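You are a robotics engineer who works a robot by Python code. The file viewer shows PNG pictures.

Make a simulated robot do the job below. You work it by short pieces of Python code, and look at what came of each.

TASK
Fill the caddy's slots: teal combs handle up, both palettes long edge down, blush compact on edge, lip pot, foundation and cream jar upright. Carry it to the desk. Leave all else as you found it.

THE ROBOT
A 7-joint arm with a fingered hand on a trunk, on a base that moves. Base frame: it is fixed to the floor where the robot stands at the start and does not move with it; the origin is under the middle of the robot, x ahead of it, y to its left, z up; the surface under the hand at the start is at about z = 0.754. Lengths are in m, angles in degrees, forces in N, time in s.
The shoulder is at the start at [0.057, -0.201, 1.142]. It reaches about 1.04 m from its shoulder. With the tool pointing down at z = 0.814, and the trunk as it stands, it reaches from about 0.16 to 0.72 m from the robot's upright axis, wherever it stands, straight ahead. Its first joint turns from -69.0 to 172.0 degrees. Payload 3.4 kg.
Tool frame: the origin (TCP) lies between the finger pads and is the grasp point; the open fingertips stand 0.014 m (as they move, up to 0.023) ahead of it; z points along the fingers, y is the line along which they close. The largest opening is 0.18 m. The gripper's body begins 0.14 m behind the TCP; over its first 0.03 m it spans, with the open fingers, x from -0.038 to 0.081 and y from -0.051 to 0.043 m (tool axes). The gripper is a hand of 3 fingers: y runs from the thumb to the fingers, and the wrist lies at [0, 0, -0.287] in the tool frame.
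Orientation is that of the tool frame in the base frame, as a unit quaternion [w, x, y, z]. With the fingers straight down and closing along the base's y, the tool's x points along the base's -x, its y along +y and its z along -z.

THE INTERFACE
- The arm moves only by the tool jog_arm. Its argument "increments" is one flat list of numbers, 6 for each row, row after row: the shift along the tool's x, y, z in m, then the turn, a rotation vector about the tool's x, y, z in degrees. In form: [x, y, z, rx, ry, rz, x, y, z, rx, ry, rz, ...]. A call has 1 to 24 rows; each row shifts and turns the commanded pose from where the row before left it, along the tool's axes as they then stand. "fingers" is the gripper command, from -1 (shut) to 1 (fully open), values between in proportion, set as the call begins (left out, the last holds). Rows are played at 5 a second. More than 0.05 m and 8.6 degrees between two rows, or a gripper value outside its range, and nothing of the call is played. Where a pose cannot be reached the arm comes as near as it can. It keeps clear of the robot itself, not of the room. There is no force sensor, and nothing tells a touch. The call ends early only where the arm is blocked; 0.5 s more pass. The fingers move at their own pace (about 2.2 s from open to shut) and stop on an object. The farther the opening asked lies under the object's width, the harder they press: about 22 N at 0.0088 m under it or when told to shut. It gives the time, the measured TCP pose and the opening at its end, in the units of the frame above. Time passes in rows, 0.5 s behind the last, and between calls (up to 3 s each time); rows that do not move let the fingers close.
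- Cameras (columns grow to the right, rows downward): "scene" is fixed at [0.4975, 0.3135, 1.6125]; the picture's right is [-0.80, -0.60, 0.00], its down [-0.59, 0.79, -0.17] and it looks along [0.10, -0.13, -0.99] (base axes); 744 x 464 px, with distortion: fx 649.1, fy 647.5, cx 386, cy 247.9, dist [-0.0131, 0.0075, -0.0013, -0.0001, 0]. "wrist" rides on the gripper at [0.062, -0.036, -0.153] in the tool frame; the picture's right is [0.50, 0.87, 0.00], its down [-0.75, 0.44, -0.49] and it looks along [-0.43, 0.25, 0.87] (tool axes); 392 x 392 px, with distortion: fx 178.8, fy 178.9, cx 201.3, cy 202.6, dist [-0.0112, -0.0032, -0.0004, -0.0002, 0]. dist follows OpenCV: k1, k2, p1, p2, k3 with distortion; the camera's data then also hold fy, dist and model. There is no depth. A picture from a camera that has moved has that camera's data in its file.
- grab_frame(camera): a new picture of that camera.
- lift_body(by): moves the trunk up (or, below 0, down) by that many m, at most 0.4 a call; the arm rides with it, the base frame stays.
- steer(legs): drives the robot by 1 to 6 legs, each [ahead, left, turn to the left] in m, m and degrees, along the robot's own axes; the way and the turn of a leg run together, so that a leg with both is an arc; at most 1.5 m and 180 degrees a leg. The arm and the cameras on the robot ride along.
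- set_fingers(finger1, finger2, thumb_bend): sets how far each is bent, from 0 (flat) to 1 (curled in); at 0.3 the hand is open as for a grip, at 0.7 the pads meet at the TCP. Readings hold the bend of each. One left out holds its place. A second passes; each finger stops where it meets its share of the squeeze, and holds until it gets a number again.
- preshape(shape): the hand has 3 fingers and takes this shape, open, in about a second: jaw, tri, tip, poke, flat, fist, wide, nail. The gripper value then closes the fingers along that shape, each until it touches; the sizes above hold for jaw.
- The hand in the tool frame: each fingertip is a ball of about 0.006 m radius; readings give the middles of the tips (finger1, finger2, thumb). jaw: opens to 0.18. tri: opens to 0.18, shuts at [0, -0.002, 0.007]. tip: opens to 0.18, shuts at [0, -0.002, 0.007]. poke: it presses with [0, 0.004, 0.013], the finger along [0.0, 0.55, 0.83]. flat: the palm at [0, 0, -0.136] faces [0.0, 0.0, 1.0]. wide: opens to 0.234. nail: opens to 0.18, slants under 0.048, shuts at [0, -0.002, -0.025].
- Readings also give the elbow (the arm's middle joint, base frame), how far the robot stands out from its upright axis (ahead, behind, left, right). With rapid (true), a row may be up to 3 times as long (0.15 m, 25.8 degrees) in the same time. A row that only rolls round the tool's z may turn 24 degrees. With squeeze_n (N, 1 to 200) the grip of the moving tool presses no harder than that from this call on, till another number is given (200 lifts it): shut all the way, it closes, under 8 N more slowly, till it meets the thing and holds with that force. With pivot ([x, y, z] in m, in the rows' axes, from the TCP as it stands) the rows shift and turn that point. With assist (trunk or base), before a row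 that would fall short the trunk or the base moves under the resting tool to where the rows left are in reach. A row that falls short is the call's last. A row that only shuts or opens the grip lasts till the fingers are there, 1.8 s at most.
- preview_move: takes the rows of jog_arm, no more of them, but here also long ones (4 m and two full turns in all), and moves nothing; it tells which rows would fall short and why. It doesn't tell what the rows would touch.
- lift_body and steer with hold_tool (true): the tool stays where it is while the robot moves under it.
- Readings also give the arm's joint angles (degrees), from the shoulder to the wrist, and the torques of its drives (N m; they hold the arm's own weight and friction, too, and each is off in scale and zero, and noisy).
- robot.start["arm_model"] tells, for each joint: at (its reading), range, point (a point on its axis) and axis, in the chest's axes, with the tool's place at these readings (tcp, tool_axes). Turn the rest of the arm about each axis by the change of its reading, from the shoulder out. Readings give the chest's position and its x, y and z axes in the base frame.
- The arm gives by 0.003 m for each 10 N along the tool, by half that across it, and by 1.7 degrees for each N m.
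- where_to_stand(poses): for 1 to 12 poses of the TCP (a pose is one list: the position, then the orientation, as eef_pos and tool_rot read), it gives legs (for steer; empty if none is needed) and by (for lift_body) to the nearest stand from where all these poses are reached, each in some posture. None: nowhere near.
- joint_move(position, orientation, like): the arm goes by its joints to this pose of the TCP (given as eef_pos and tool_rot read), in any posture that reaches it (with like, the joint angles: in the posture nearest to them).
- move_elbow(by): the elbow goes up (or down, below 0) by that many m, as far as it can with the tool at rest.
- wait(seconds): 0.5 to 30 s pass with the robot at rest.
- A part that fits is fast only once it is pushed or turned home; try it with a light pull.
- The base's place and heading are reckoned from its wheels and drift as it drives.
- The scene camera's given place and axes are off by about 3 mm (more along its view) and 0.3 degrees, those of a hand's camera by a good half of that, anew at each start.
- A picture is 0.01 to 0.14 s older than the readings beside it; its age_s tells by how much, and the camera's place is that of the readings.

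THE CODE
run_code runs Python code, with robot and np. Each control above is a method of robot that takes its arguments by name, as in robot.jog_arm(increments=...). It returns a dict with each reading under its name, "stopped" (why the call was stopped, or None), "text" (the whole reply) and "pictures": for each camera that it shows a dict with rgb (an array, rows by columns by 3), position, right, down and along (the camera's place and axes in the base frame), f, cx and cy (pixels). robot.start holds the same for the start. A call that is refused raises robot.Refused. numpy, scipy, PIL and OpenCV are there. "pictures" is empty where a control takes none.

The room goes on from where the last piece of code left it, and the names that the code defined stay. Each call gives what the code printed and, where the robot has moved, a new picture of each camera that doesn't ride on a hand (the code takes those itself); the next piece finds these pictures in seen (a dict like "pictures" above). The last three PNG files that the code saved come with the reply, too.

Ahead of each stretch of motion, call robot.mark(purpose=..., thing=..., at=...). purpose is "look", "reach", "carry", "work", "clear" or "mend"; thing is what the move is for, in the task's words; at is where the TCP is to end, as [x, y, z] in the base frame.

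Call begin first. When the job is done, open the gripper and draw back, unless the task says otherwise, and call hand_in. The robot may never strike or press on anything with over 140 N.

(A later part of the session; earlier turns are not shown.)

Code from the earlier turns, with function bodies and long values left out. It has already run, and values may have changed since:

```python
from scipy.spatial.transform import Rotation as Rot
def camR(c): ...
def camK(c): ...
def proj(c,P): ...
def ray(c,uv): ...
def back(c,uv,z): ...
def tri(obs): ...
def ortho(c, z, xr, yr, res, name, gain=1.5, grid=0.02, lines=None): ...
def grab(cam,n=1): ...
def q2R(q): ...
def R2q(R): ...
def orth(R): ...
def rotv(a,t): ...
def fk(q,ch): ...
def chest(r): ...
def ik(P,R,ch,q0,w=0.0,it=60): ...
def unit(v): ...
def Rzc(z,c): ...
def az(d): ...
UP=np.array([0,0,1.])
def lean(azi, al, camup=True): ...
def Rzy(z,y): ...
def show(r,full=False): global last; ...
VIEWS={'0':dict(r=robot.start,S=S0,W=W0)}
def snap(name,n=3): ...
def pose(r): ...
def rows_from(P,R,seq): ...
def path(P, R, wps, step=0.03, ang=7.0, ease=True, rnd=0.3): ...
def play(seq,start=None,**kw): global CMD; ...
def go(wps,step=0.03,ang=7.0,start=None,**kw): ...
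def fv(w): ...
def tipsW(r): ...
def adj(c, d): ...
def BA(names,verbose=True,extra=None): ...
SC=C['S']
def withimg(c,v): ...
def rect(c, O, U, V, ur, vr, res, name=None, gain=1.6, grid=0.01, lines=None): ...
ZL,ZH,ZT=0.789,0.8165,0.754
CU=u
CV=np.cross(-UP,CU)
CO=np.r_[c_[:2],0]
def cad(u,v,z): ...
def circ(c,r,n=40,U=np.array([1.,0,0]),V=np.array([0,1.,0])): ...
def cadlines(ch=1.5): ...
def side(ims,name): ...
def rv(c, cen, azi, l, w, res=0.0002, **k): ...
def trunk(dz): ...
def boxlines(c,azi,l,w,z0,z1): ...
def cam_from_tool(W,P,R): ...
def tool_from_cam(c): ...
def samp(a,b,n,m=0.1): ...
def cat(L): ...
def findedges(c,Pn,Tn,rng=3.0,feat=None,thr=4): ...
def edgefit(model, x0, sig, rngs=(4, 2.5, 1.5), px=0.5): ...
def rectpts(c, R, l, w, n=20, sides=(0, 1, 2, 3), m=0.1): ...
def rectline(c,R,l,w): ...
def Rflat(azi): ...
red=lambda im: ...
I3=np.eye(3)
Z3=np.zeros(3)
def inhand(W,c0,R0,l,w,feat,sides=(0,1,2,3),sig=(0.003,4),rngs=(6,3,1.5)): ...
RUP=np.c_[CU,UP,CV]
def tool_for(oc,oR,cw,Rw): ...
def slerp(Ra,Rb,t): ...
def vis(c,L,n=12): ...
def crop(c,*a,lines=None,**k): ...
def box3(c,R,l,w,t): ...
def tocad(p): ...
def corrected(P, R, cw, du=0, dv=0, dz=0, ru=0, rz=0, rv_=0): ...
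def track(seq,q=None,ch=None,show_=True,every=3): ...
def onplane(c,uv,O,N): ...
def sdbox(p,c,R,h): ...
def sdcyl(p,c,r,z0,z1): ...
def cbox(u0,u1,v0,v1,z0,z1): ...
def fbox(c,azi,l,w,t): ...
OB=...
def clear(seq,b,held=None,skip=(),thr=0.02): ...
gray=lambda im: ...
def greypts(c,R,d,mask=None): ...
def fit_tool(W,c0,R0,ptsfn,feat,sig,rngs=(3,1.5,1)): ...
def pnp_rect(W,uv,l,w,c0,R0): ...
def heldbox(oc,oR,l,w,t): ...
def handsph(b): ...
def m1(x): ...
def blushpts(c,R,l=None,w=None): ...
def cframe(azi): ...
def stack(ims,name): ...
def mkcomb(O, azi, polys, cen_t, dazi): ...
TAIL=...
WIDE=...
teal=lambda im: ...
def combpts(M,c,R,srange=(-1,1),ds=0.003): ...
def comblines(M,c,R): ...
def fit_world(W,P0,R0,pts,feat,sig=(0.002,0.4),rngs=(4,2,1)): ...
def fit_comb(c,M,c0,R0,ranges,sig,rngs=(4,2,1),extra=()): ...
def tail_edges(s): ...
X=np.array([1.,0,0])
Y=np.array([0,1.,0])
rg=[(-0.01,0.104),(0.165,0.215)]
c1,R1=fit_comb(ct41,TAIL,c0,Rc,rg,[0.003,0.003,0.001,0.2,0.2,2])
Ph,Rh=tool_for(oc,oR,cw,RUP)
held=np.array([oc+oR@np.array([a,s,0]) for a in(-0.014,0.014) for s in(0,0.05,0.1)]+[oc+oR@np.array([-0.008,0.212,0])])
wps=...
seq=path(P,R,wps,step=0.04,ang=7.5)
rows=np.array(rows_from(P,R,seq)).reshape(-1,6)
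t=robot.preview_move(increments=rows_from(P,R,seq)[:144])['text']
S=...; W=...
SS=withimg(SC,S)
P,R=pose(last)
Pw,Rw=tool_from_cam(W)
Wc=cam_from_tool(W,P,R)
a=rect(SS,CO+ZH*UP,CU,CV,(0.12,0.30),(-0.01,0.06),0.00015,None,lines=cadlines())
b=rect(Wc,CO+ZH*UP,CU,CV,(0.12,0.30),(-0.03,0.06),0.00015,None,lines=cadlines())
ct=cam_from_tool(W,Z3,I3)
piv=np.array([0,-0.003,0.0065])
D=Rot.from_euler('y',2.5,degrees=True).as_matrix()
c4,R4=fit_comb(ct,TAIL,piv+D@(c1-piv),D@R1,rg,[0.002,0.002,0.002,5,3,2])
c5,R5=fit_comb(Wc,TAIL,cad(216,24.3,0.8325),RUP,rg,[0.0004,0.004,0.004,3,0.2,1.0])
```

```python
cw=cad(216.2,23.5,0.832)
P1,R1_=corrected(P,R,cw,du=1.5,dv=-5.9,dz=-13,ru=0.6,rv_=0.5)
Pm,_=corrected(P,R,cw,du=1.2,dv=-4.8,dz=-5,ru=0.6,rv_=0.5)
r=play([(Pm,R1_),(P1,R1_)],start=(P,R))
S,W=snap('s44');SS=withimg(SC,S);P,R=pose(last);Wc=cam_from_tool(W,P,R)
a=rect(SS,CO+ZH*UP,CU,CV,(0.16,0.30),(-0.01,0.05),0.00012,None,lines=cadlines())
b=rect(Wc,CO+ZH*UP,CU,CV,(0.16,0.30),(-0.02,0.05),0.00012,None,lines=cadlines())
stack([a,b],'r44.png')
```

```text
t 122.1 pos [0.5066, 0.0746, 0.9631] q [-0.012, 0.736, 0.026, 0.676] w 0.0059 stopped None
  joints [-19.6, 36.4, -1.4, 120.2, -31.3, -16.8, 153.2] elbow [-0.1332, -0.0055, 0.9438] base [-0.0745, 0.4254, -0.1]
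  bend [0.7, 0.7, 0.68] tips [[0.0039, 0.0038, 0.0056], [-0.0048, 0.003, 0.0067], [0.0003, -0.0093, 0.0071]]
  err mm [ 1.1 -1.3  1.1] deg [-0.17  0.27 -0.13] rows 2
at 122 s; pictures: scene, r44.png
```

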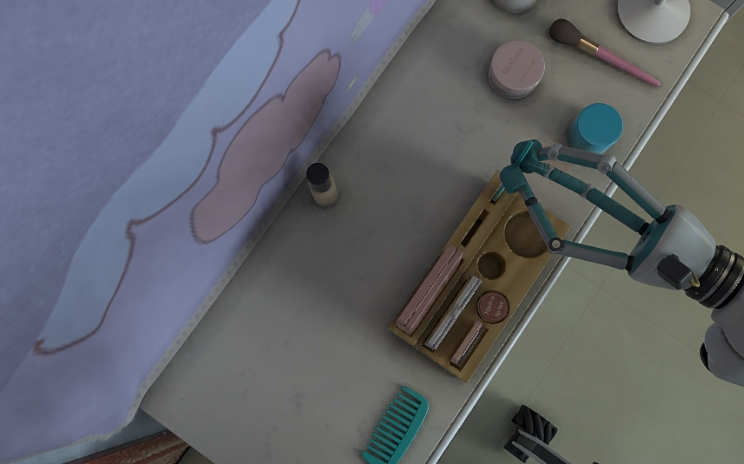

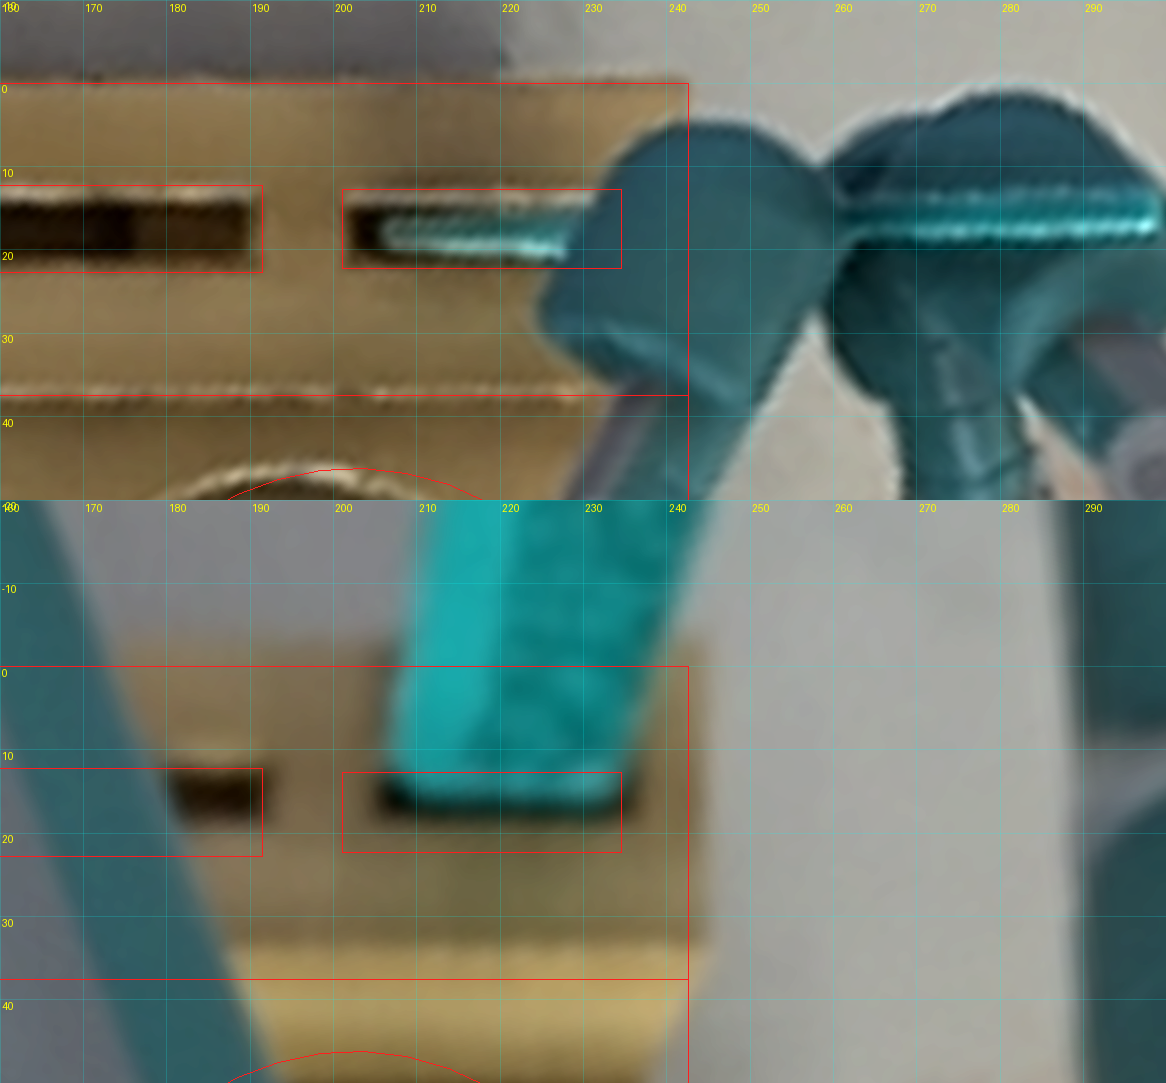

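```python
seq=[(P-UP*d/1000-CV*0.0004,R) for d in (3,7,13,23,35,46,52,54.5)]
r=play(seq,start=(P,R))
S,W=snap('s45');SS=withimg(SC,S);P,R=pose(last);Wc=cam_from_tool(W,P,R)
a=rect(SS,CO+ZH*UP,CU,CV,(0.16,0.30),(-0.01,0.05),0.00012,None,lines=cadlines())
b=rect(Wc,CO+ZH*UP,CU,CV,(0.16,0.30),(-0.02,0.05),0.00012,None,lines=cadlines())
stack([a,b],'r45.png')
side([crop(VIEWS['s44']['W'],100,100,260,320,4,None),crop(W,100,100,260,320,4,None)],'w45.png')
```

```text
t 124.3 pos [0.5062, 0.0755, 0.9074] q [-0.013, 0.736, 0.027, 0.676] w 0.0059 stopped None
  joints [-18.9, 26.7, 0.0, 113.4, -30.2, -8.6, 144.0] elbow [-0.1407, 0.0527, 0.9075] base [-0.0745, 0.4254, -0.1]
  bend [0.7, 0.7, 0.68] tips [[0.0039, 0.0038, 0.0056], [-0.0048, 0.003, 0.0067], [0.0003, -0.0093, 0.0071]]
  err mm [-0.8  0.9 -1.2] deg [0.01 0.   0.16] rows 8
at 124 s; pictures: scene, r45.png, w45.png
```

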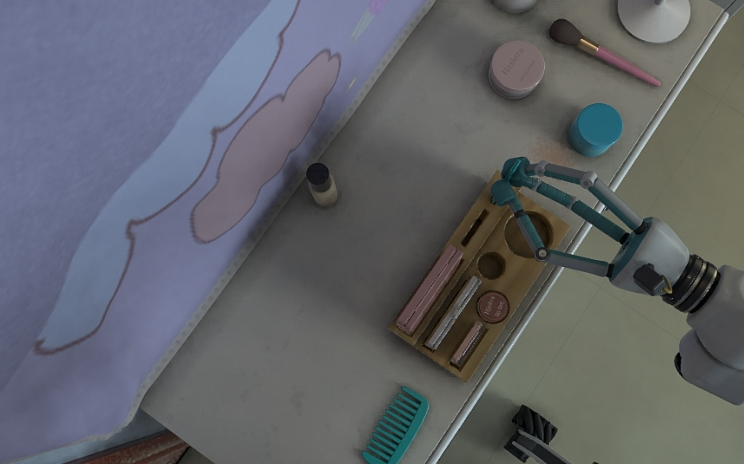

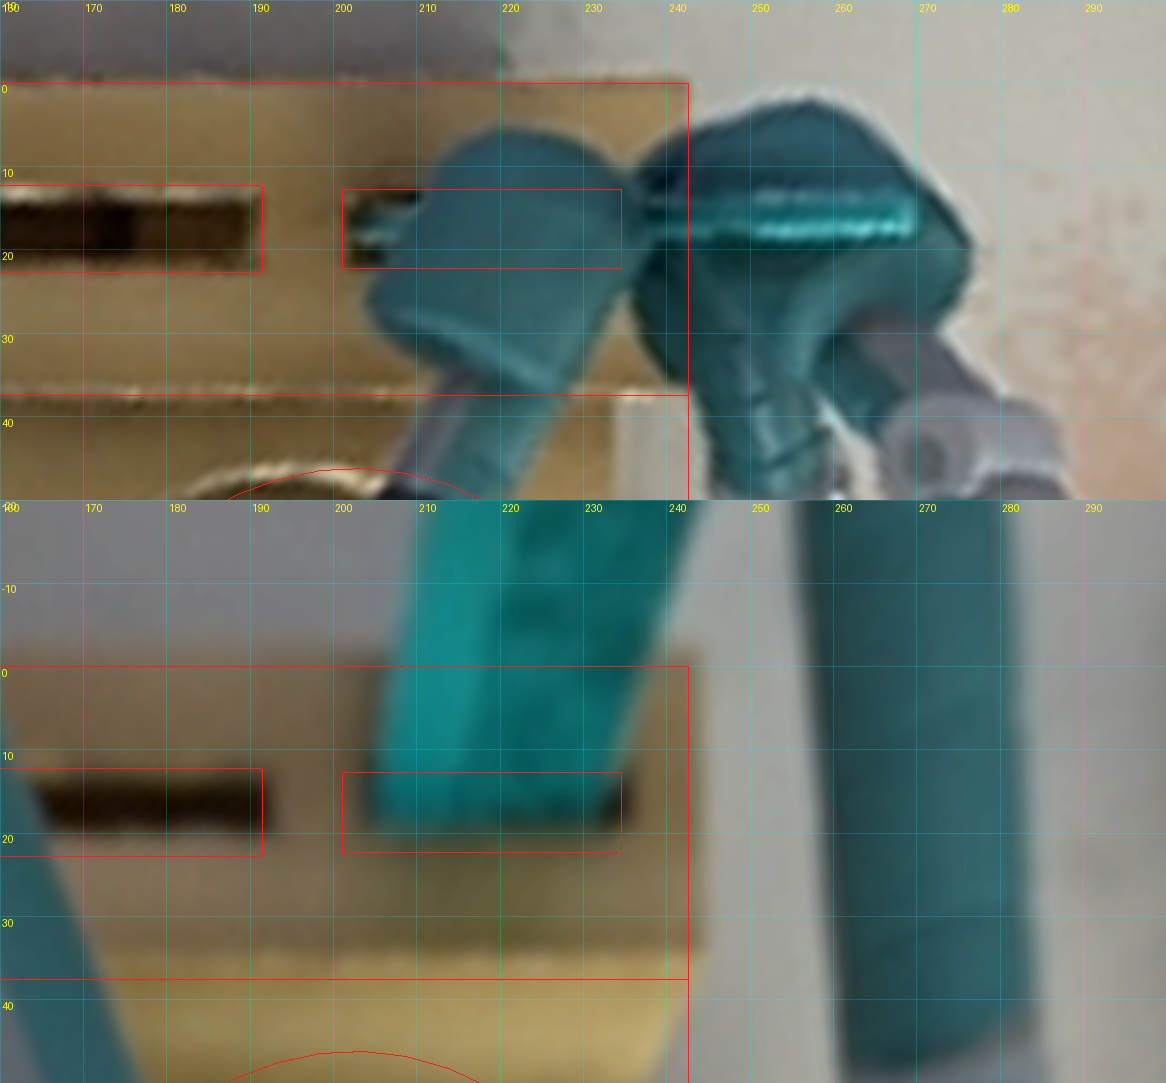

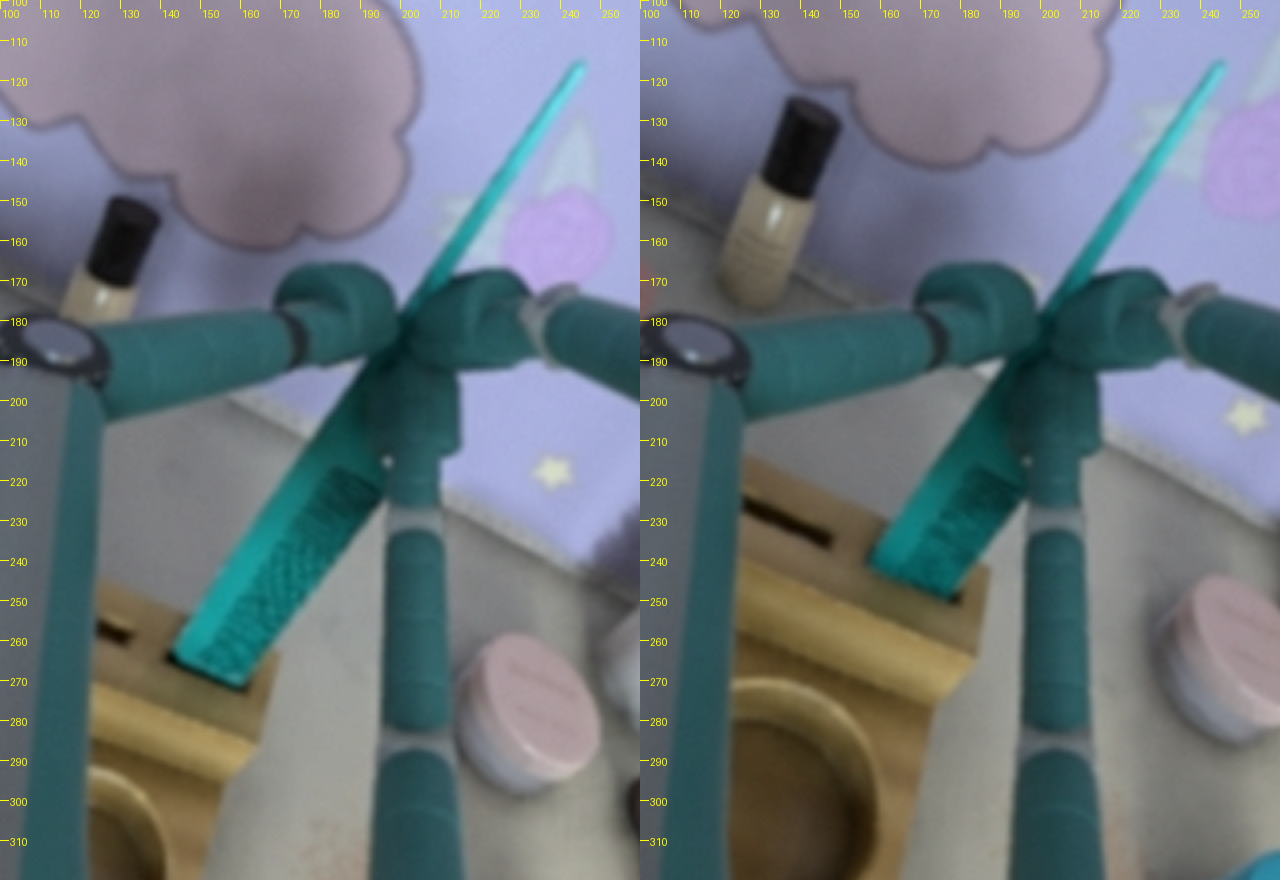

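```python
def segd(p,a,b):
    t=np.clip(((p-a)@(b-a))/((b-a)@(b-a)),0,1);return np.linalg.norm(p-(a+t[:,None]*(b-a)),axis=1)
def boxd(p,u0,u1,v0,v1,z0,z1):
    q=np.c_[(p-CO)@CU,(p-CO)@CV,p[:,2]];lo=np.array([u0/1000,v0/1000,z0]);hi=np.array([u1/1000,v1/1000,z1])
    d=np.maximum(lo-q,q-hi);return np.linalg.norm(np.maximum(d,0),axis=1)+np.minimum(d.max(1),0)
OB['tail']=lambda p:np.minimum(boxd(p,203,232,15,20,0.76,0.88),boxd(p,203,213,15,20,0.88,0.976))
e1,e2=WIDE['R'][:,0],WIDE['R'][:,1]
Rw_=Rzy(-UP,e1);print(R2q(Rw_),Rw_)
Pp=WIDE['c']+e2*0.102+e1*(-0.0085);Pp[2]=0.7713;print(Pp)
P,R=pose(last)
Pb=P-R[:,2]*0.045+UP*0.006
s1=[(P,R),(P,R),(P-R[:,2]*0.008,R),(P-R[:,2]*0.025+UP*0.002,R),(Pb,R)]
clear(s1[2:],[0.6]*3,thr=0.04)
wps=[(Pb+np.array([-0.012,0.05,0.015]),slerp(R,Rw_,0.12)),(np.array([0.44,0.28,0.915]),slerp(R,Rw_,0.6)),(Pp+np.array([0,-0.02,0.06]),slerp(R,Rw_,0.96)),(Pp+UP*0.017,Rw_)]
s2=path(Pb,R,wps,step=0.04,ang=8);print(len(s2))
clear(s2,[0.7]*3,thr=0.04);clear(s2[:4],[0.6]*3,thr=0.04)
print(robot.preview_move(increments=rows_from(P,R,s1+s2)[:144])['text'])
```

```text
[np.float64(-0.0), np.float64(0.6671827669045998), np.float64(0.744894056591622), np.float64(0.0)] [[-0.1097  0.994  -0.    ]
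 [ 0.994   0.1097 -0.    ]
 [ 0.      0.     -1.    ]]
[0.4221 0.434  0.7713]
clear: {'tail': (np.float64(-5.9), 0, 'pad1')}
17
clear: {'table': (np.float64(16.2), 16, 'pad0'), 'tail': (np.float64(30.6), 0, 'pad0')}
clear: {'tail': (np.float64(27.8), 0, 'pad0')}
every row is in reach
fingertips at the last pose, as now bent (base frame): [[0.424, 0.438, 0.783], [0.425, 0.429, 0.783], [0.411, 0.433, 0.782]]
at 124 s; pictures: scene
```

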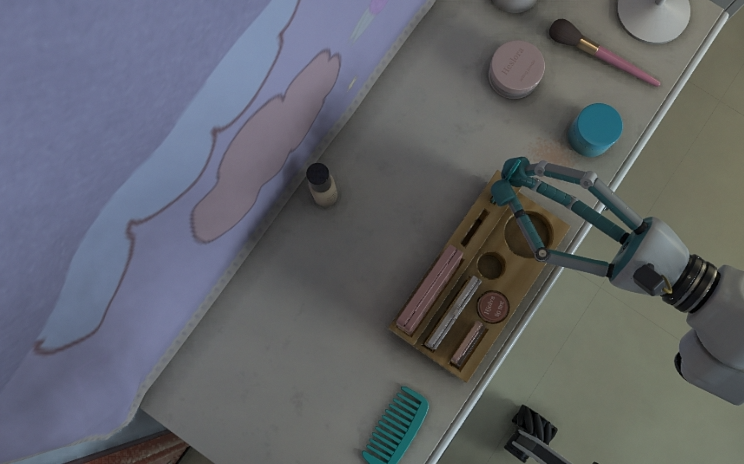

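```python
robot.mark(purpose='clear',thing='teal tail comb',at=[float(x) for x in Pb.round(3)])
r=play(s1,start=(P,R),fingers=fv(0.034))
S,W=snap('s46')
robot.mark(purpose='reach',thing='teal wide comb',at=[float(x) for x in Pp.round(3)])
r=play(s2,start=(Pb,R),fingers=-1)
S,W=snap('s47');P,R=pose(last)
ct=cam_from_tool(W,Z3,I3);tips=np.array(last['fingertips'])
zt=P[2]-0.7595
rect(ct,UP*zt,X,Y,(-0.12,0.14),(-0.04,0.05),0.0002,'w47r.png',lines=[circ([t[0],t[1],zt],0.0062) for t in tips]+[(L-P)@R for L in comblines(WIDE,WIDE['c'],WIDE['R'])])
crop(VIEWS['s46']['W'],80,80,300,320,4,'w46.png')
```

```text
t 126.8 pos [0.4593, 0.0728, 0.9206] q [-0.013, 0.736, 0.027, 0.677] w 0.0322 stopped None
  joints [-26.9, 26.1, 3.7, 119.9, -29.6, -7.9, 143.2] elbow [-0.1865, 0.0528, 0.9264] base [-0.0744, 0.4254, -0.1]
  bend [0.63, 0.63, 0.63] tips [[0.0198, 0.0106, 0.0066], [-0.0199, 0.0111, 0.0086], [-0.0006, -0.0231, 0.0082]]
  err mm [-2.1 -0.2  3.4] deg [ 0.   -0.08 -0.  ] rows 5
t 131.0 pos [0.4203, 0.4313, 0.7898] q [-0.002, 0.666, 0.746, 0.0] w 0.0 stopped None
  joints [58.2, 22.8, -76.7, 108.7, 60.0, -98.4, 73.2] elbow [0.263, 0.0998, 1.042] base [-0.0745, 0.4253, -0.1]
  bend [0.7, 0.7, 0.7] tips [[0.0042, 0.0036, 0.0069], [-0.0052, 0.0046, 0.0069], [0.0004, -0.0041, 0.0072]]
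  err mm [-1.8 -2.7  1.5] deg [0.15 0.17 0.19] rows 17
at 131 s; pictures: scene, w47r.png, w46.png
```

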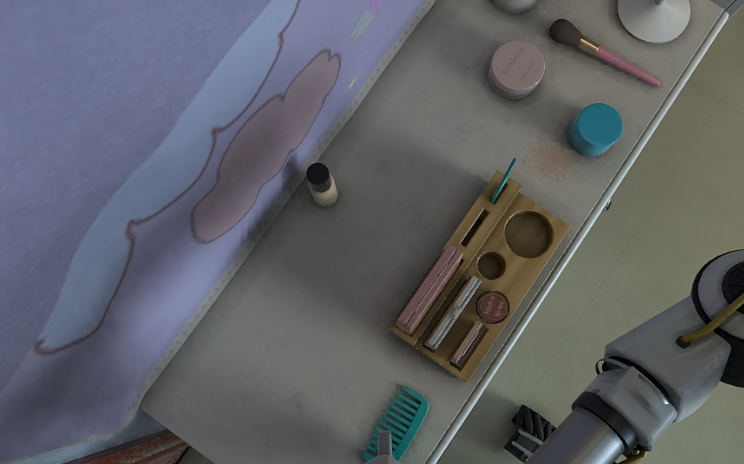

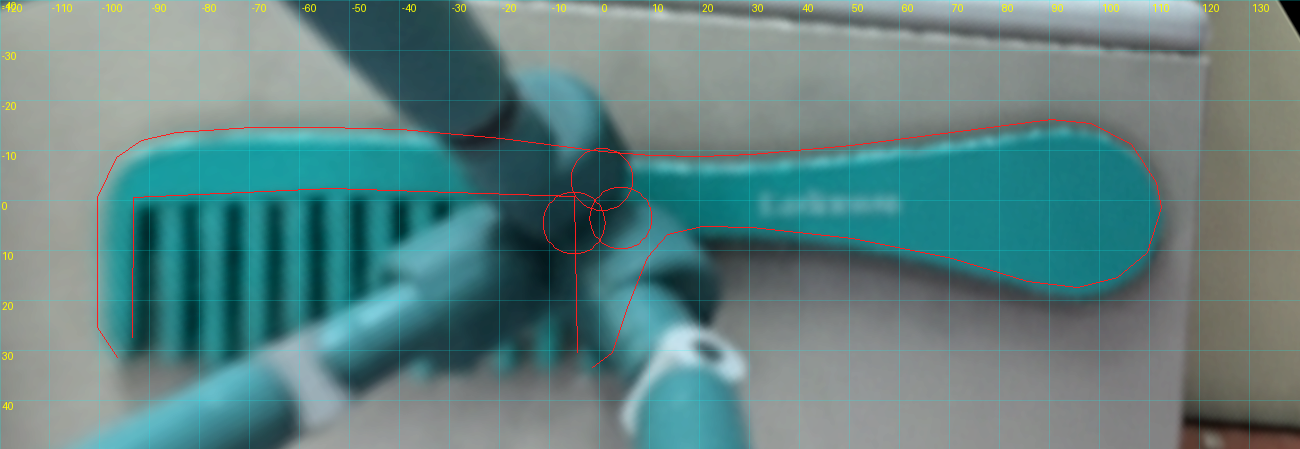

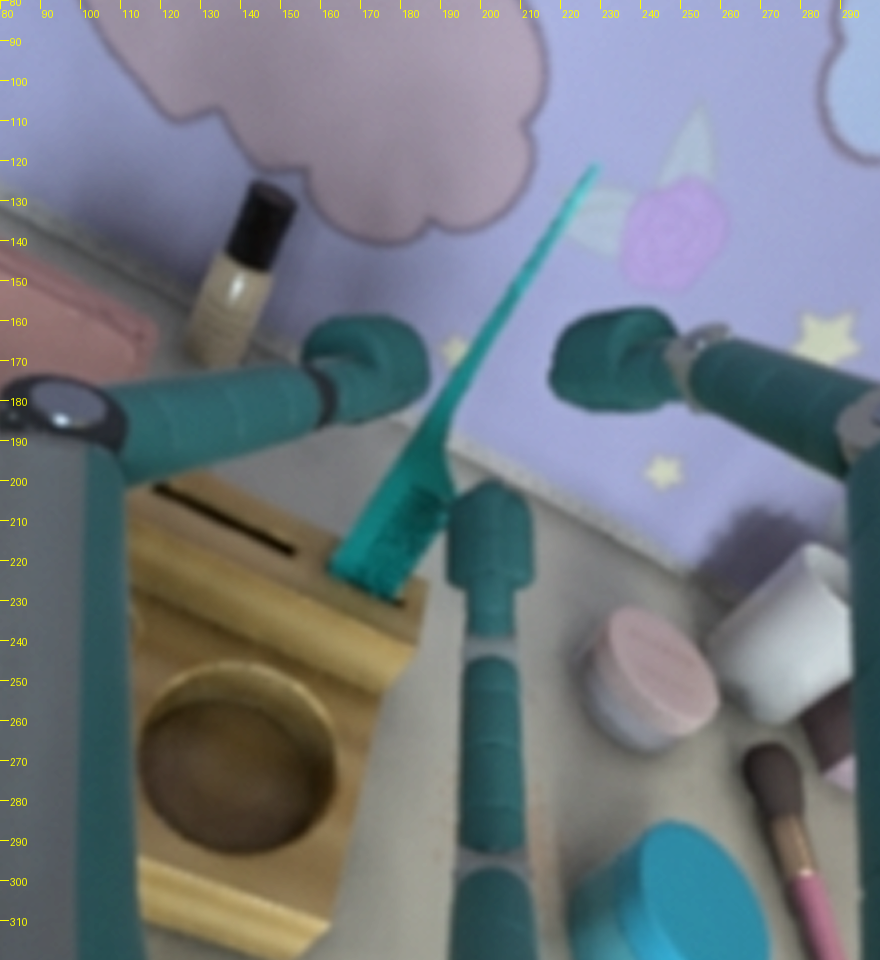

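```python
tq0=np.array(last['joint torques'])
P1=P+R[:,1]*0.003+R[:,0]*0.002;P1[2]=0.7700
seq=[(P1+UP*0.012,R),(P1+UP*0.005,R),(P1+UP*0.0015,R),(P1,R)]
r=play(seq,start=(P,R));print(np.array(r['joint torques'])-tq0)
S,W=snap('s48');P,R=pose(last)
ct=cam_from_tool(W,Z3,I3);tips=np.array(last['fingertips'])
zt=0.0125
rect(ct,UP*zt,X,Y,(-0.12,0.14),(-0.04,0.05),0.0002,'w48r.png',lines=[circ([t[0],t[1],zt],0.0062) for t in tips]+[(L-P)@R for L in comblines(WIDE,WIDE['c'],WIDE['R'])])
```

```text
t 131.8 pos [0.4245, 0.4348, 0.773] q [-0.002, 0.667, 0.745, 0.001] w 0.0 stopped None
  joints [57.2, 22.1, -77.6, 106.5, 58.5, -96.7, 72.3] elbow [0.2598, 0.1096, 1.0376] base [-0.0745, 0.4254, -0.1]
  bend [0.7, 0.7, 0.7] tips [[0.0042, 0.0036, 0.0069], [-0.0054, 0.0035, 0.0075], [0.0004, -0.0041, 0.0072]]
  err mm [1.4 1.2 3. ] deg [ 0.09 -0.08 -0.16] rows 4
[-2.4  -1.04 -2.57 -1.08  0.44  0.33  0.05]
at 132 s; pictures: scene, w48r.png
```

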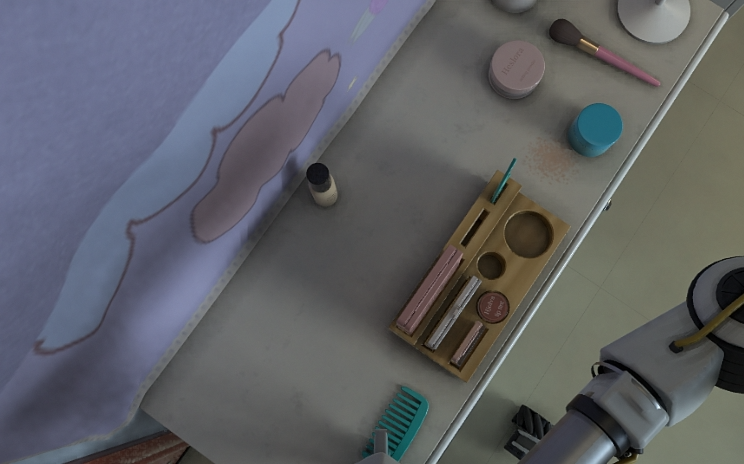

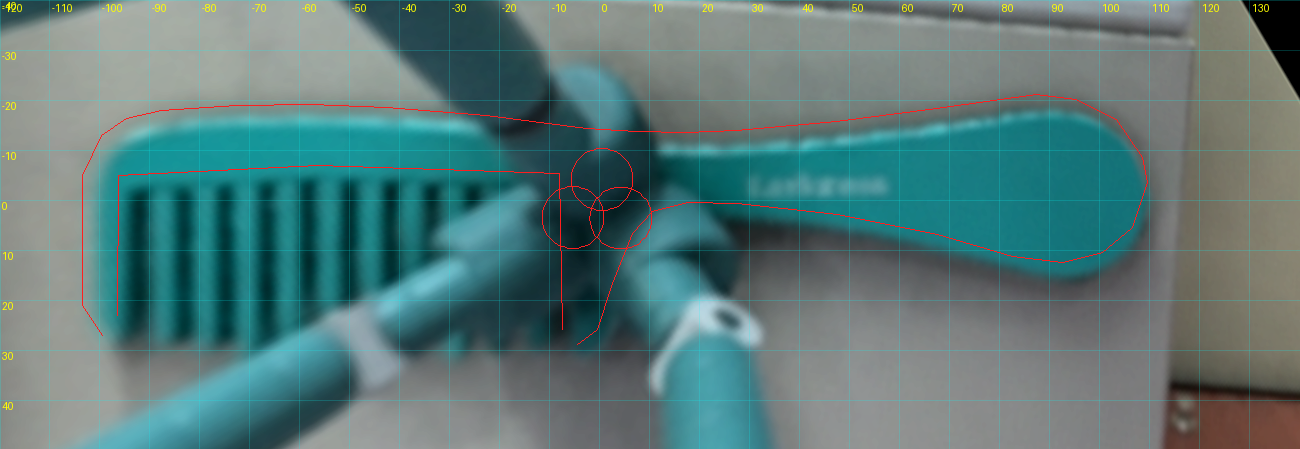

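```python
robot.mark(purpose='work',thing='teal wide comb',at=[0.4235,0.526,0.772])
d=np.array([0,1.,0])
seq=[(P1+d*s,R) for s in (0.005,0.015,0.03,0.047,0.064,0.078,0.087,0.091)]
r=play(seq,start=(P1,R));Pd=seq[-1][0]
S,W=snap('s49');P,R=pose(last)
ct=cam_from_tool(W,Z3,I3);tips=np.array(last['fingertips'])
zt=0.0138
rect(ct,UP*zt,X,Y,(-0.12,0.14),(-0.04,0.05),0.0002,'w49r.png',lines=[circ([t[0],t[1],zt],0.0062) for t in tips])
```

```text
t 133.9 pos [0.4242, 0.5259, 0.7716] q [-0.001, 0.666, 0.746, 0.001] w 0.0 stopped None
  joints [58.8, 9.6, -79.8, 96.6, 57.5, -96.9, 75.3] elbow [0.2785, 0.1888, 1.0369] base [-0.0745, 0.4254, -0.1]
  bend [0.7, 0.7, 0.7] tips [[0.0042, 0.0036, 0.0069], [-0.005, 0.0036, 0.007], [-0.0002, -0.0032, 0.0073]]
  err mm [1.1 1.3 1.6] deg [-0.08 -0.09  0.16] rows 8
at 134 s; pictures: scene, w49r.png
```

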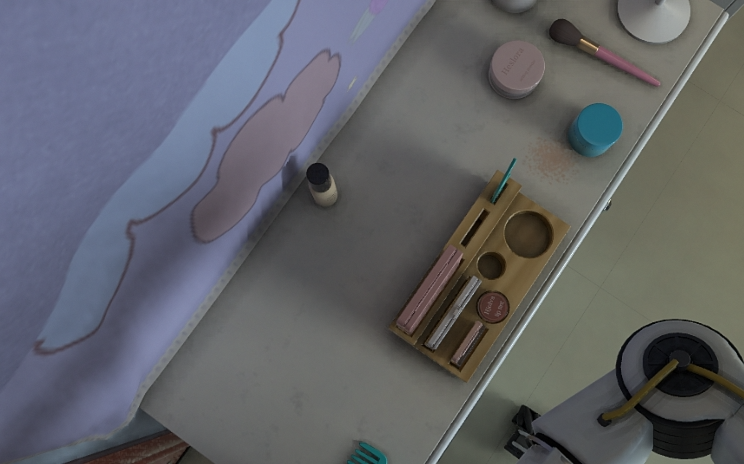

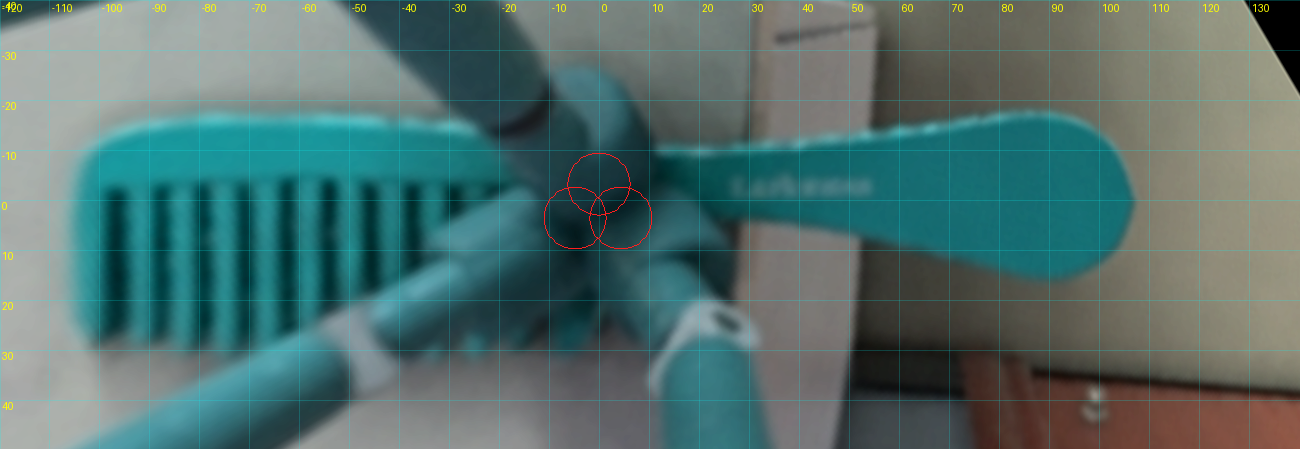

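```python
Rc=np.c_[[0,1,0],[1,0,0],[0,0,-1]].astype(float)
rgw=[(-0.01,0.07),(0.13,0.215)]
cW,RW=fit_comb(ct,WIDE,np.array([-0.1045,0.009,0.0138]),Rc,rgw,[0.003,0.003,0.0003,0.1,0.1,2])
print(cW,RW)
OUT=WIDE['L'][0]
def contacts(s0,x0,phi,rb=0.0062):
    # comb coords: (x=teeth dir, s); tool x ~ +s, tool y ~ +x
    pts=combpts(WIDE,np.zeros(3),np.eye(3),ds=0.0005)[0][:,:2]
    o=[]
    for a in (30,150,270):
        a_=np.radians(a+phi);d=np.array([np.sin(a_),np.cos(a_)])
        for r_ in np.arange(0.045,0,-0.0002):
            p=np.array([x0,s0])+d*r_
            if np.linalg.norm(pts-p,axis=1).min()<rb:break
        o.append((round(r_*1000,1),round(p[1]*1000,1)))
    return o
for s0 in(0.163,0.167):
  for phi in(5,8,11):
    for x0 in(-0.006,-0.004,-0.002):
        print(s0,phi,x0,contacts(s0,x0,phi))
rect(ct,UP*zt,X,Y,(-0.12,0.14),(-0.04,0.05),0.0002,'w49r.png',lines=comblines(WIDE,cW,RW))
```

```text
fit: n 117 median px 0.2
 comb shift mm [-0.4 -1.3  0.3] rot [-0.01 -0.03  0.45]
[-0.1049  0.0077  0.0141] [[-0.0079  1.      0.0005]
 [ 1.      0.0079 -0.0001]
 [-0.0001  0.0005 -1.    ]]
0.163 5 -0.006 [(np.float64(31.2), np.float64(188.6)), (np.float64(20.0), np.float64(144.9)), (np.float64(24.0), np.float64(165.1))]
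0.163 5 -0.004 [(np.float64(27.0), np.float64(185.1)), (np.float64(16.2), np.float64(148.3)), (np.float64(26.0), np.float64(165.3))]
0.163 5 -0.002 [(np.float64(21.8), np.float64(180.9)), (np.float64(12.8), np.float64(151.4)), (np.float64(28.0), np.float64(165.4))]
0.163 8 -0.006 [(np.float64(28.4), np.float64(185.4)), (np.float64(22.0), np.float64(142.6)), (np.float64(24.2), np.float64(166.4))]
0.163 8 -0.004 [(np.float64(24.0), np.float64(181.9)), (np.float64(17.8), np.float64(146.5)), (np.float64(26.4), np.float64(166.7))]
0.163 8 -0.002 [(np.float64(18.8), np.float64(177.8)), (np.float64(13.8), np.float64(150.2)), (np.float64(28.4), np.float64(167.0))]
0.163 11 -0.006 [(np.float64(25.8), np.float64(182.5)), (np.float64(24.4), np.float64(139.9)), (np.float64(24.6), np.float64(167.7))]
0.163 11 -0.004 [(np.float64(21.2), np.float64(179.0)), (np.float64(19.6), np.float64(144.5)), (np.float64(26.8), np.float64(168.1))]
0.163 11 -0.002 [(np.float64(16.6), np.float64(175.5)), (np.float64(15.0), np.float64(148.8)), (np.float64(28.8), np.float64(168.5))]
0.167 5 -0.006 [(np.float64(32.2), np.float64(193.4)), (np.float64(20.8), np.float64(148.1)), (np.float64(24.4), np.float64(169.1))]
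0.167 5 -0.004 [(np.float64(28.0), np.float64(189.9)), (np.float64(17.4), np.float64(151.2)), (np.float64(26.6), np.float64(169.3))]
0.167 5 -0.002 [(np.float64(23.8), np.float64(186.5)), (np.float64(14.0), np.float64(154.3)), (np.float64(28.6), np.float64(169.5))]
0.167 8 -0.006 [(np.float64(29.4), np.float64(190.2)), (np.float64(22.8), np.float64(145.9)), (np.float64(24.8), np.float64(170.5))]
0.167 8 -0.004 [(np.float64(25.6), np.float64(187.2)), (np.float64(18.8), np.float64(149.6)), (np.float64(26.8), np.float64(170.7))]
0.167 8 -0.002 [(np.float64(21.8), np.float64(184.2)), (np.float64(15.2), np.float64(152.9)), (np.float64(29.0), np.float64(171.0))]
0.167 11 -0.006 [(np.float64(27.0), np.float64(187.4)), (np.float64(25.4), np.float64(143.0)), (np.float64(25.2), np.float64(171.8))]
0.167 11 -0.004 [(np.float64(23.6), np.float64(184.8)), (np.float64(20.6), np.float64(147.5)), (np.float64(27.4), np.float64(172.2))]
0.167 11 -0.002 [(np.float64(19.4), np.float64(181.6)), (np.float64(16.4), np.float64(151.5)), (np.float64(29.4), np.float64(172.6))]
at 134 s; pictures: w49r.png
```

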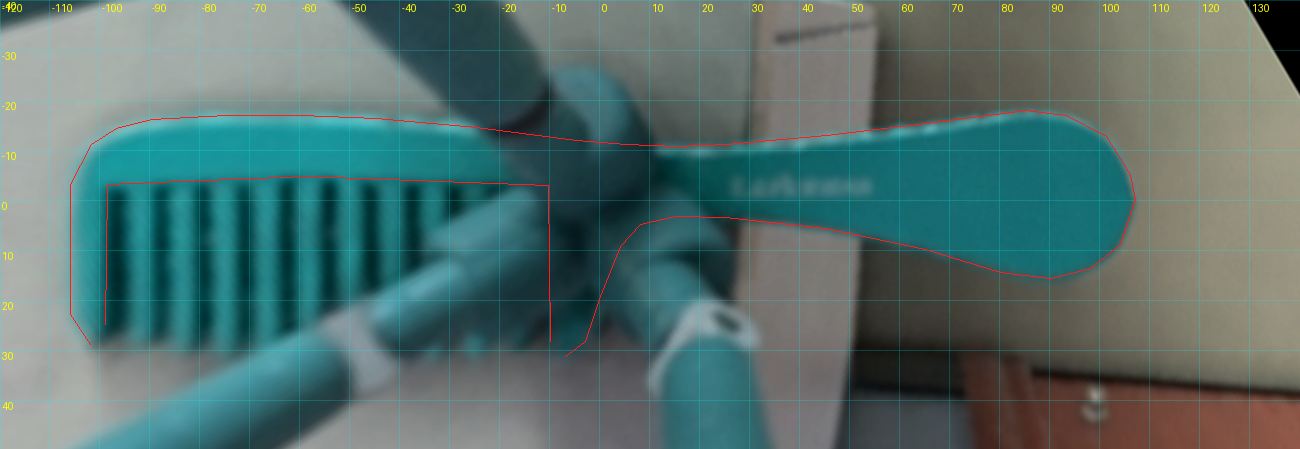

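```python
ctr=cW+RW@np.array([-0.004,0.169,0])
Rg=R@Rot.from_euler('z',9.45,degrees=True).as_matrix()
Pg=P+R@np.array([ctr[0],ctr[1],0]);Pg[2]=0.764
Pc=P.copy();Pc[2]=0.7695   # where the command stands while the tips press
robot.mark(purpose='reach',thing='teal wide comb',at=[float(x) for x in Pg.round(3)])
Pu=Pc+UP*0.013
r=play([(Pc+UP*0.005,R),(Pu,R)],start=(Pc,R))
seq=[(Pu+(Pg-Pu)*np.array([t,t,0])+UP*h,slerp(R,Rg,t)) for t,h in((0.15,0.001),(0.45,0.001),(0.75,0),(0.95,-0.001),(1,-0.004))]
r=play(seq,start=(Pu,R),fingers=fv(0.053));Pq=seq[-1][0]
S,W=snap('s50');P,R=pose(last)
ct=cam_from_tool(W,Z3,I3);tips=np.array(last['fingertips'])
zt=P[2]-0.7585
rect(ct,UP*zt,X,Y,(-0.18,0.08),(-0.05,0.06),0.0002,'w50r.png',lines=[circ([t[0],t[1],zt],0.0062) for t in tips])
```

```text
t 134.9 pos [0.4231, 0.5272, 0.7823] q [-0.002, 0.666, 0.746, 0.001] w 0.0 stopped None
  joints [59.2, 9.6, -79.2, 97.5, 58.1, -97.9, 75.8] elbow [0.2783, 0.1893, 1.0393] base [-0.0745, 0.4254, -0.1]
  bend [0.7, 0.7, 0.7] tips [[0.0042, 0.0036, 0.0069], [-0.005, 0.0036, 0.007], [-0.0002, -0.0038, 0.0072]]
  err mm [-1.1  1.3 -0.2] deg [0.08 0.09 0.  ] rows 2
t 136.9 pos [0.4226, 0.5915, 0.778] q [-0.002, 0.727, 0.687, 0.0] w 0.0527 stopped None
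  joints [59.3, 0.4, -79.5, 88.3, 56.5, -97.6, 85.6] elbow [0.285, 0.2529, 1.0389] base [-0.0745, 0.4254, -0.1]
  bend [0.59, 0.58, 0.58] tips [[0.0292, 0.016, 0.0074], [-0.028, 0.0159, 0.0079], [-0.0001, -0.0322, 0.0067]]
  err mm [ 0.6  1.4 -0.5] deg [ 0.    0.15 -0.28] rows 5
at 137 s; pictures: scene, w50r.png
```

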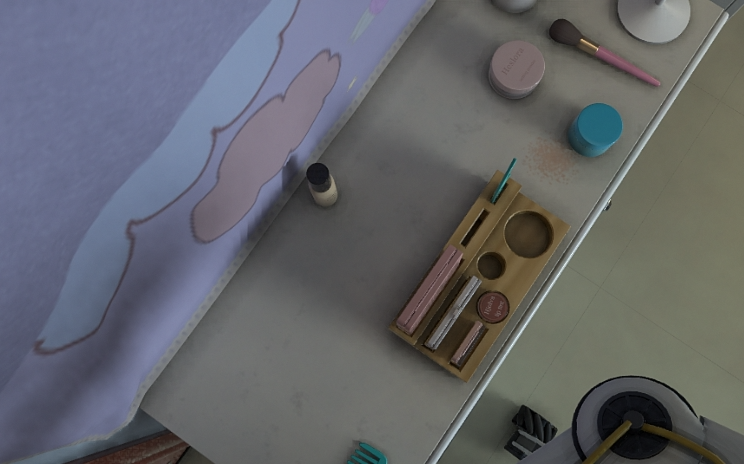

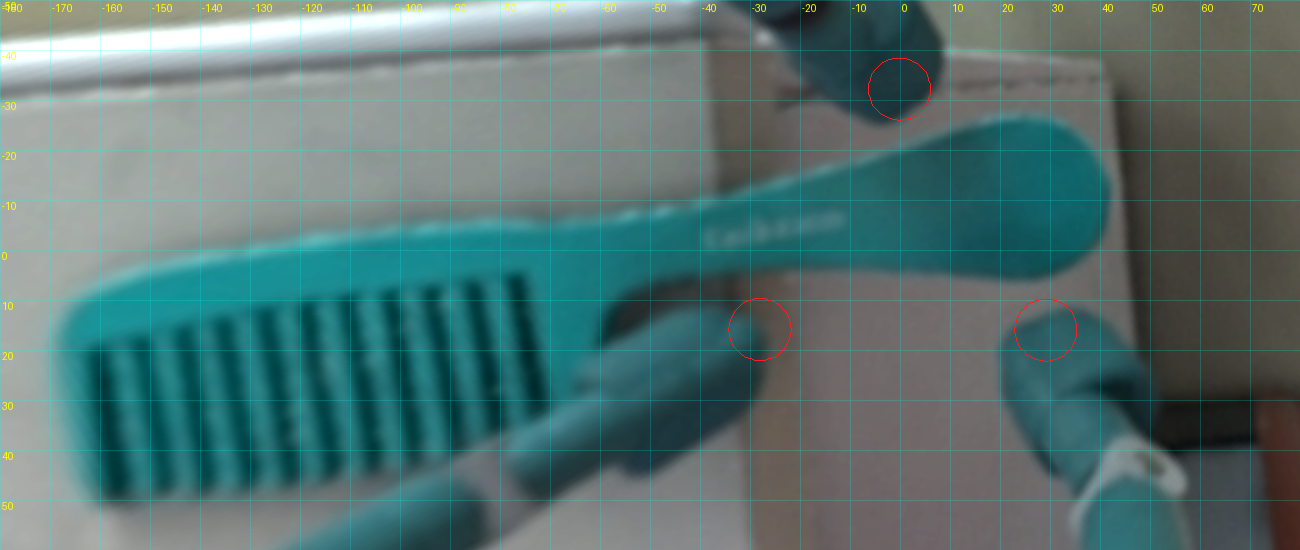

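```python
inc=[0.0012,0,0.004,0,0,0, 0.0003,0,0.006,0,0,0, 0,0,0.004,0,0,0]
r=robot.jog_arm(increments=inc,fingers=fv(0.049));show(r)
S,W=snap('s51');P,R=pose(last)
ct=cam_from_tool(W,Z3,I3);tips=np.array(last['fingertips'])
cA,RA=fit_comb(ct,WIDE,np.array([-0.169,0.030,0.0055]),Rot.from_euler('z',-9,degrees=True).as_matrix()@Rc,[(-0.01,0.10),(0.19,0.215)],[0.003,0.003,0.003,0.1,0.1,2]);print(cA)
zt=cA[2]
rect(ct,UP*zt,X,Y,(-0.18,0.08),(-0.05,0.06),0.0002,'w51r.png',lines=[circ([t[0],t[1],zt],0.0062) for t in tips]+comblines(WIDE,cA,RA))
```

```text
t 137.9 pos [0.4216, 0.5939, 0.7641] q [-0.002, 0.727, 0.687, 0.0] w 0.0498 stopped None
  joints [58.4, -0.1, -80.3, 86.9, 55.6, -96.3, 85.1] elbow [0.2765, 0.2578, 1.034] base [-0.0745, 0.4254, -0.1]
  bend [0.59, 0.59, 0.59] tips [[0.0266, 0.0157, 0.0066], [-0.0263, 0.0163, 0.0071], [-0.0003, -0.0311, 0.0064]]
fit: n 106 median px 0.24
 comb shift mm [ 1.2  1.6 -0.7] rot [-0.02 -0.   -0.35]
[-0.1678  0.0316  0.0048]
at 138 s; pictures: scene, w51r.png
```

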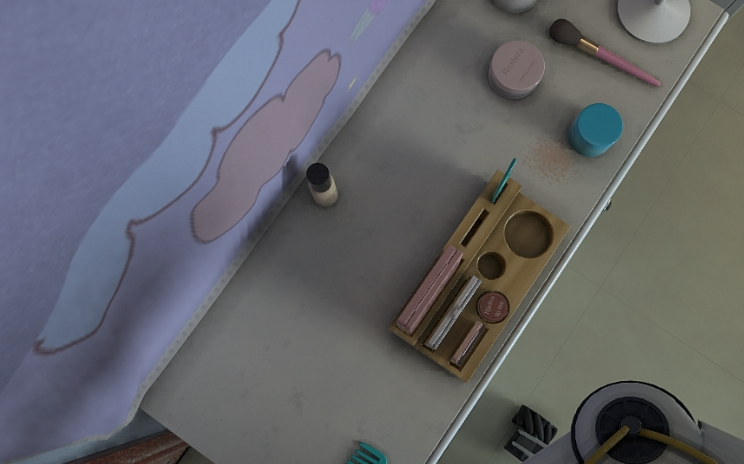

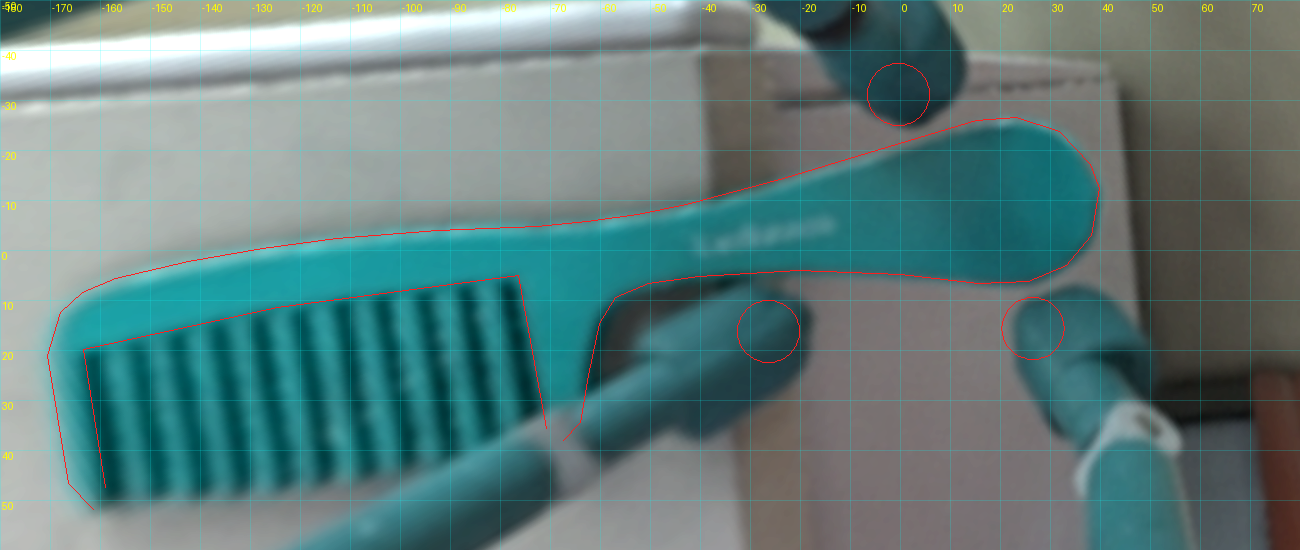

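```python
r=robot.jog_arm(increments=[0]*6,fingers=-1,squeeze_n=9);show(r)
S,W=snap('s52')
ct=cam_from_tool(W,Z3,I3);tips=np.array(last['fingertips'])
a=rect(ct,UP*zt,X,Y,(-0.18,0.08),(-0.05,0.06),0.0002,None,lines=[circ([t[0],t[1],zt],0.0062) for t in tips]+comblines(WIDE,cA,RA))
if 0.02<r['gripper_width']<0.042:
    robot.mark(purpose='carry',thing='teal wide comb',at=[0.50,0.135,0.93])
    P,R=pose(last)
    seq=[(P+np.array(d),R) for d in ([0,0,0.003],[0,0,0.009],[0.001,-0.005,0.018],[0.005,-0.02,0.027],[0.011,-0.042,0.035],[0.014,-0.055,0.04])]
    r=play(seq,start=(P,R))
    S,W=snap('s53')
    ct=cam_from_tool(W,Z3,I3);tips=np.array(last['fingertips'])
    b=rect(ct,UP*zt,X,Y,(-0.18,0.08),(-0.05,0.06),0.0002,None,lines=[circ([t[0],t[1],zt],0.0062) for t in tips]+comblines(WIDE,cA,RA))
    stack([a,b],'w53r.png')
else: a.save('w52r.png')
```

```text
t 139.2 pos [0.4216, 0.594, 0.7642] q [-0.002, 0.727, 0.687, 0.0] w 0.033 stopped None
  joints [58.4, -0.1, -80.3, 86.9, 55.6, -96.2, 85.1] elbow [0.2765, 0.2578, 1.034] base [-0.0745, 0.4254, -0.1]
  bend [0.64, 0.65, 0.61] tips [[0.0176, 0.0116, 0.0083], [-0.0153, 0.0099, 0.0076], [-0.0002, -0.0285, 0.0065]]
t 140.9 pos [0.4362, 0.5394, 0.8021] q [-0.003, 0.726, 0.687, 0.001] w 0.0304 stopped None
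  joints [60.4, 7.3, -76.7, 95.1, 58.9, -99.9, 84.2] elbow [0.285, 0.2048, 1.0445] base [-0.0745, 0.4254, -0.1]
  bend [0.67, 0.68, 0.61] tips [[0.0113, 0.0062, 0.0058], [-0.0089, 0.0071, 0.0058], [0.0009, -0.0272, 0.0065]]
  err mm [ 0.6  0.4 -2.1] deg [ 0.16 -0.    0.08] rows 6
at 141 s; pictures: scene, w53r.png
```

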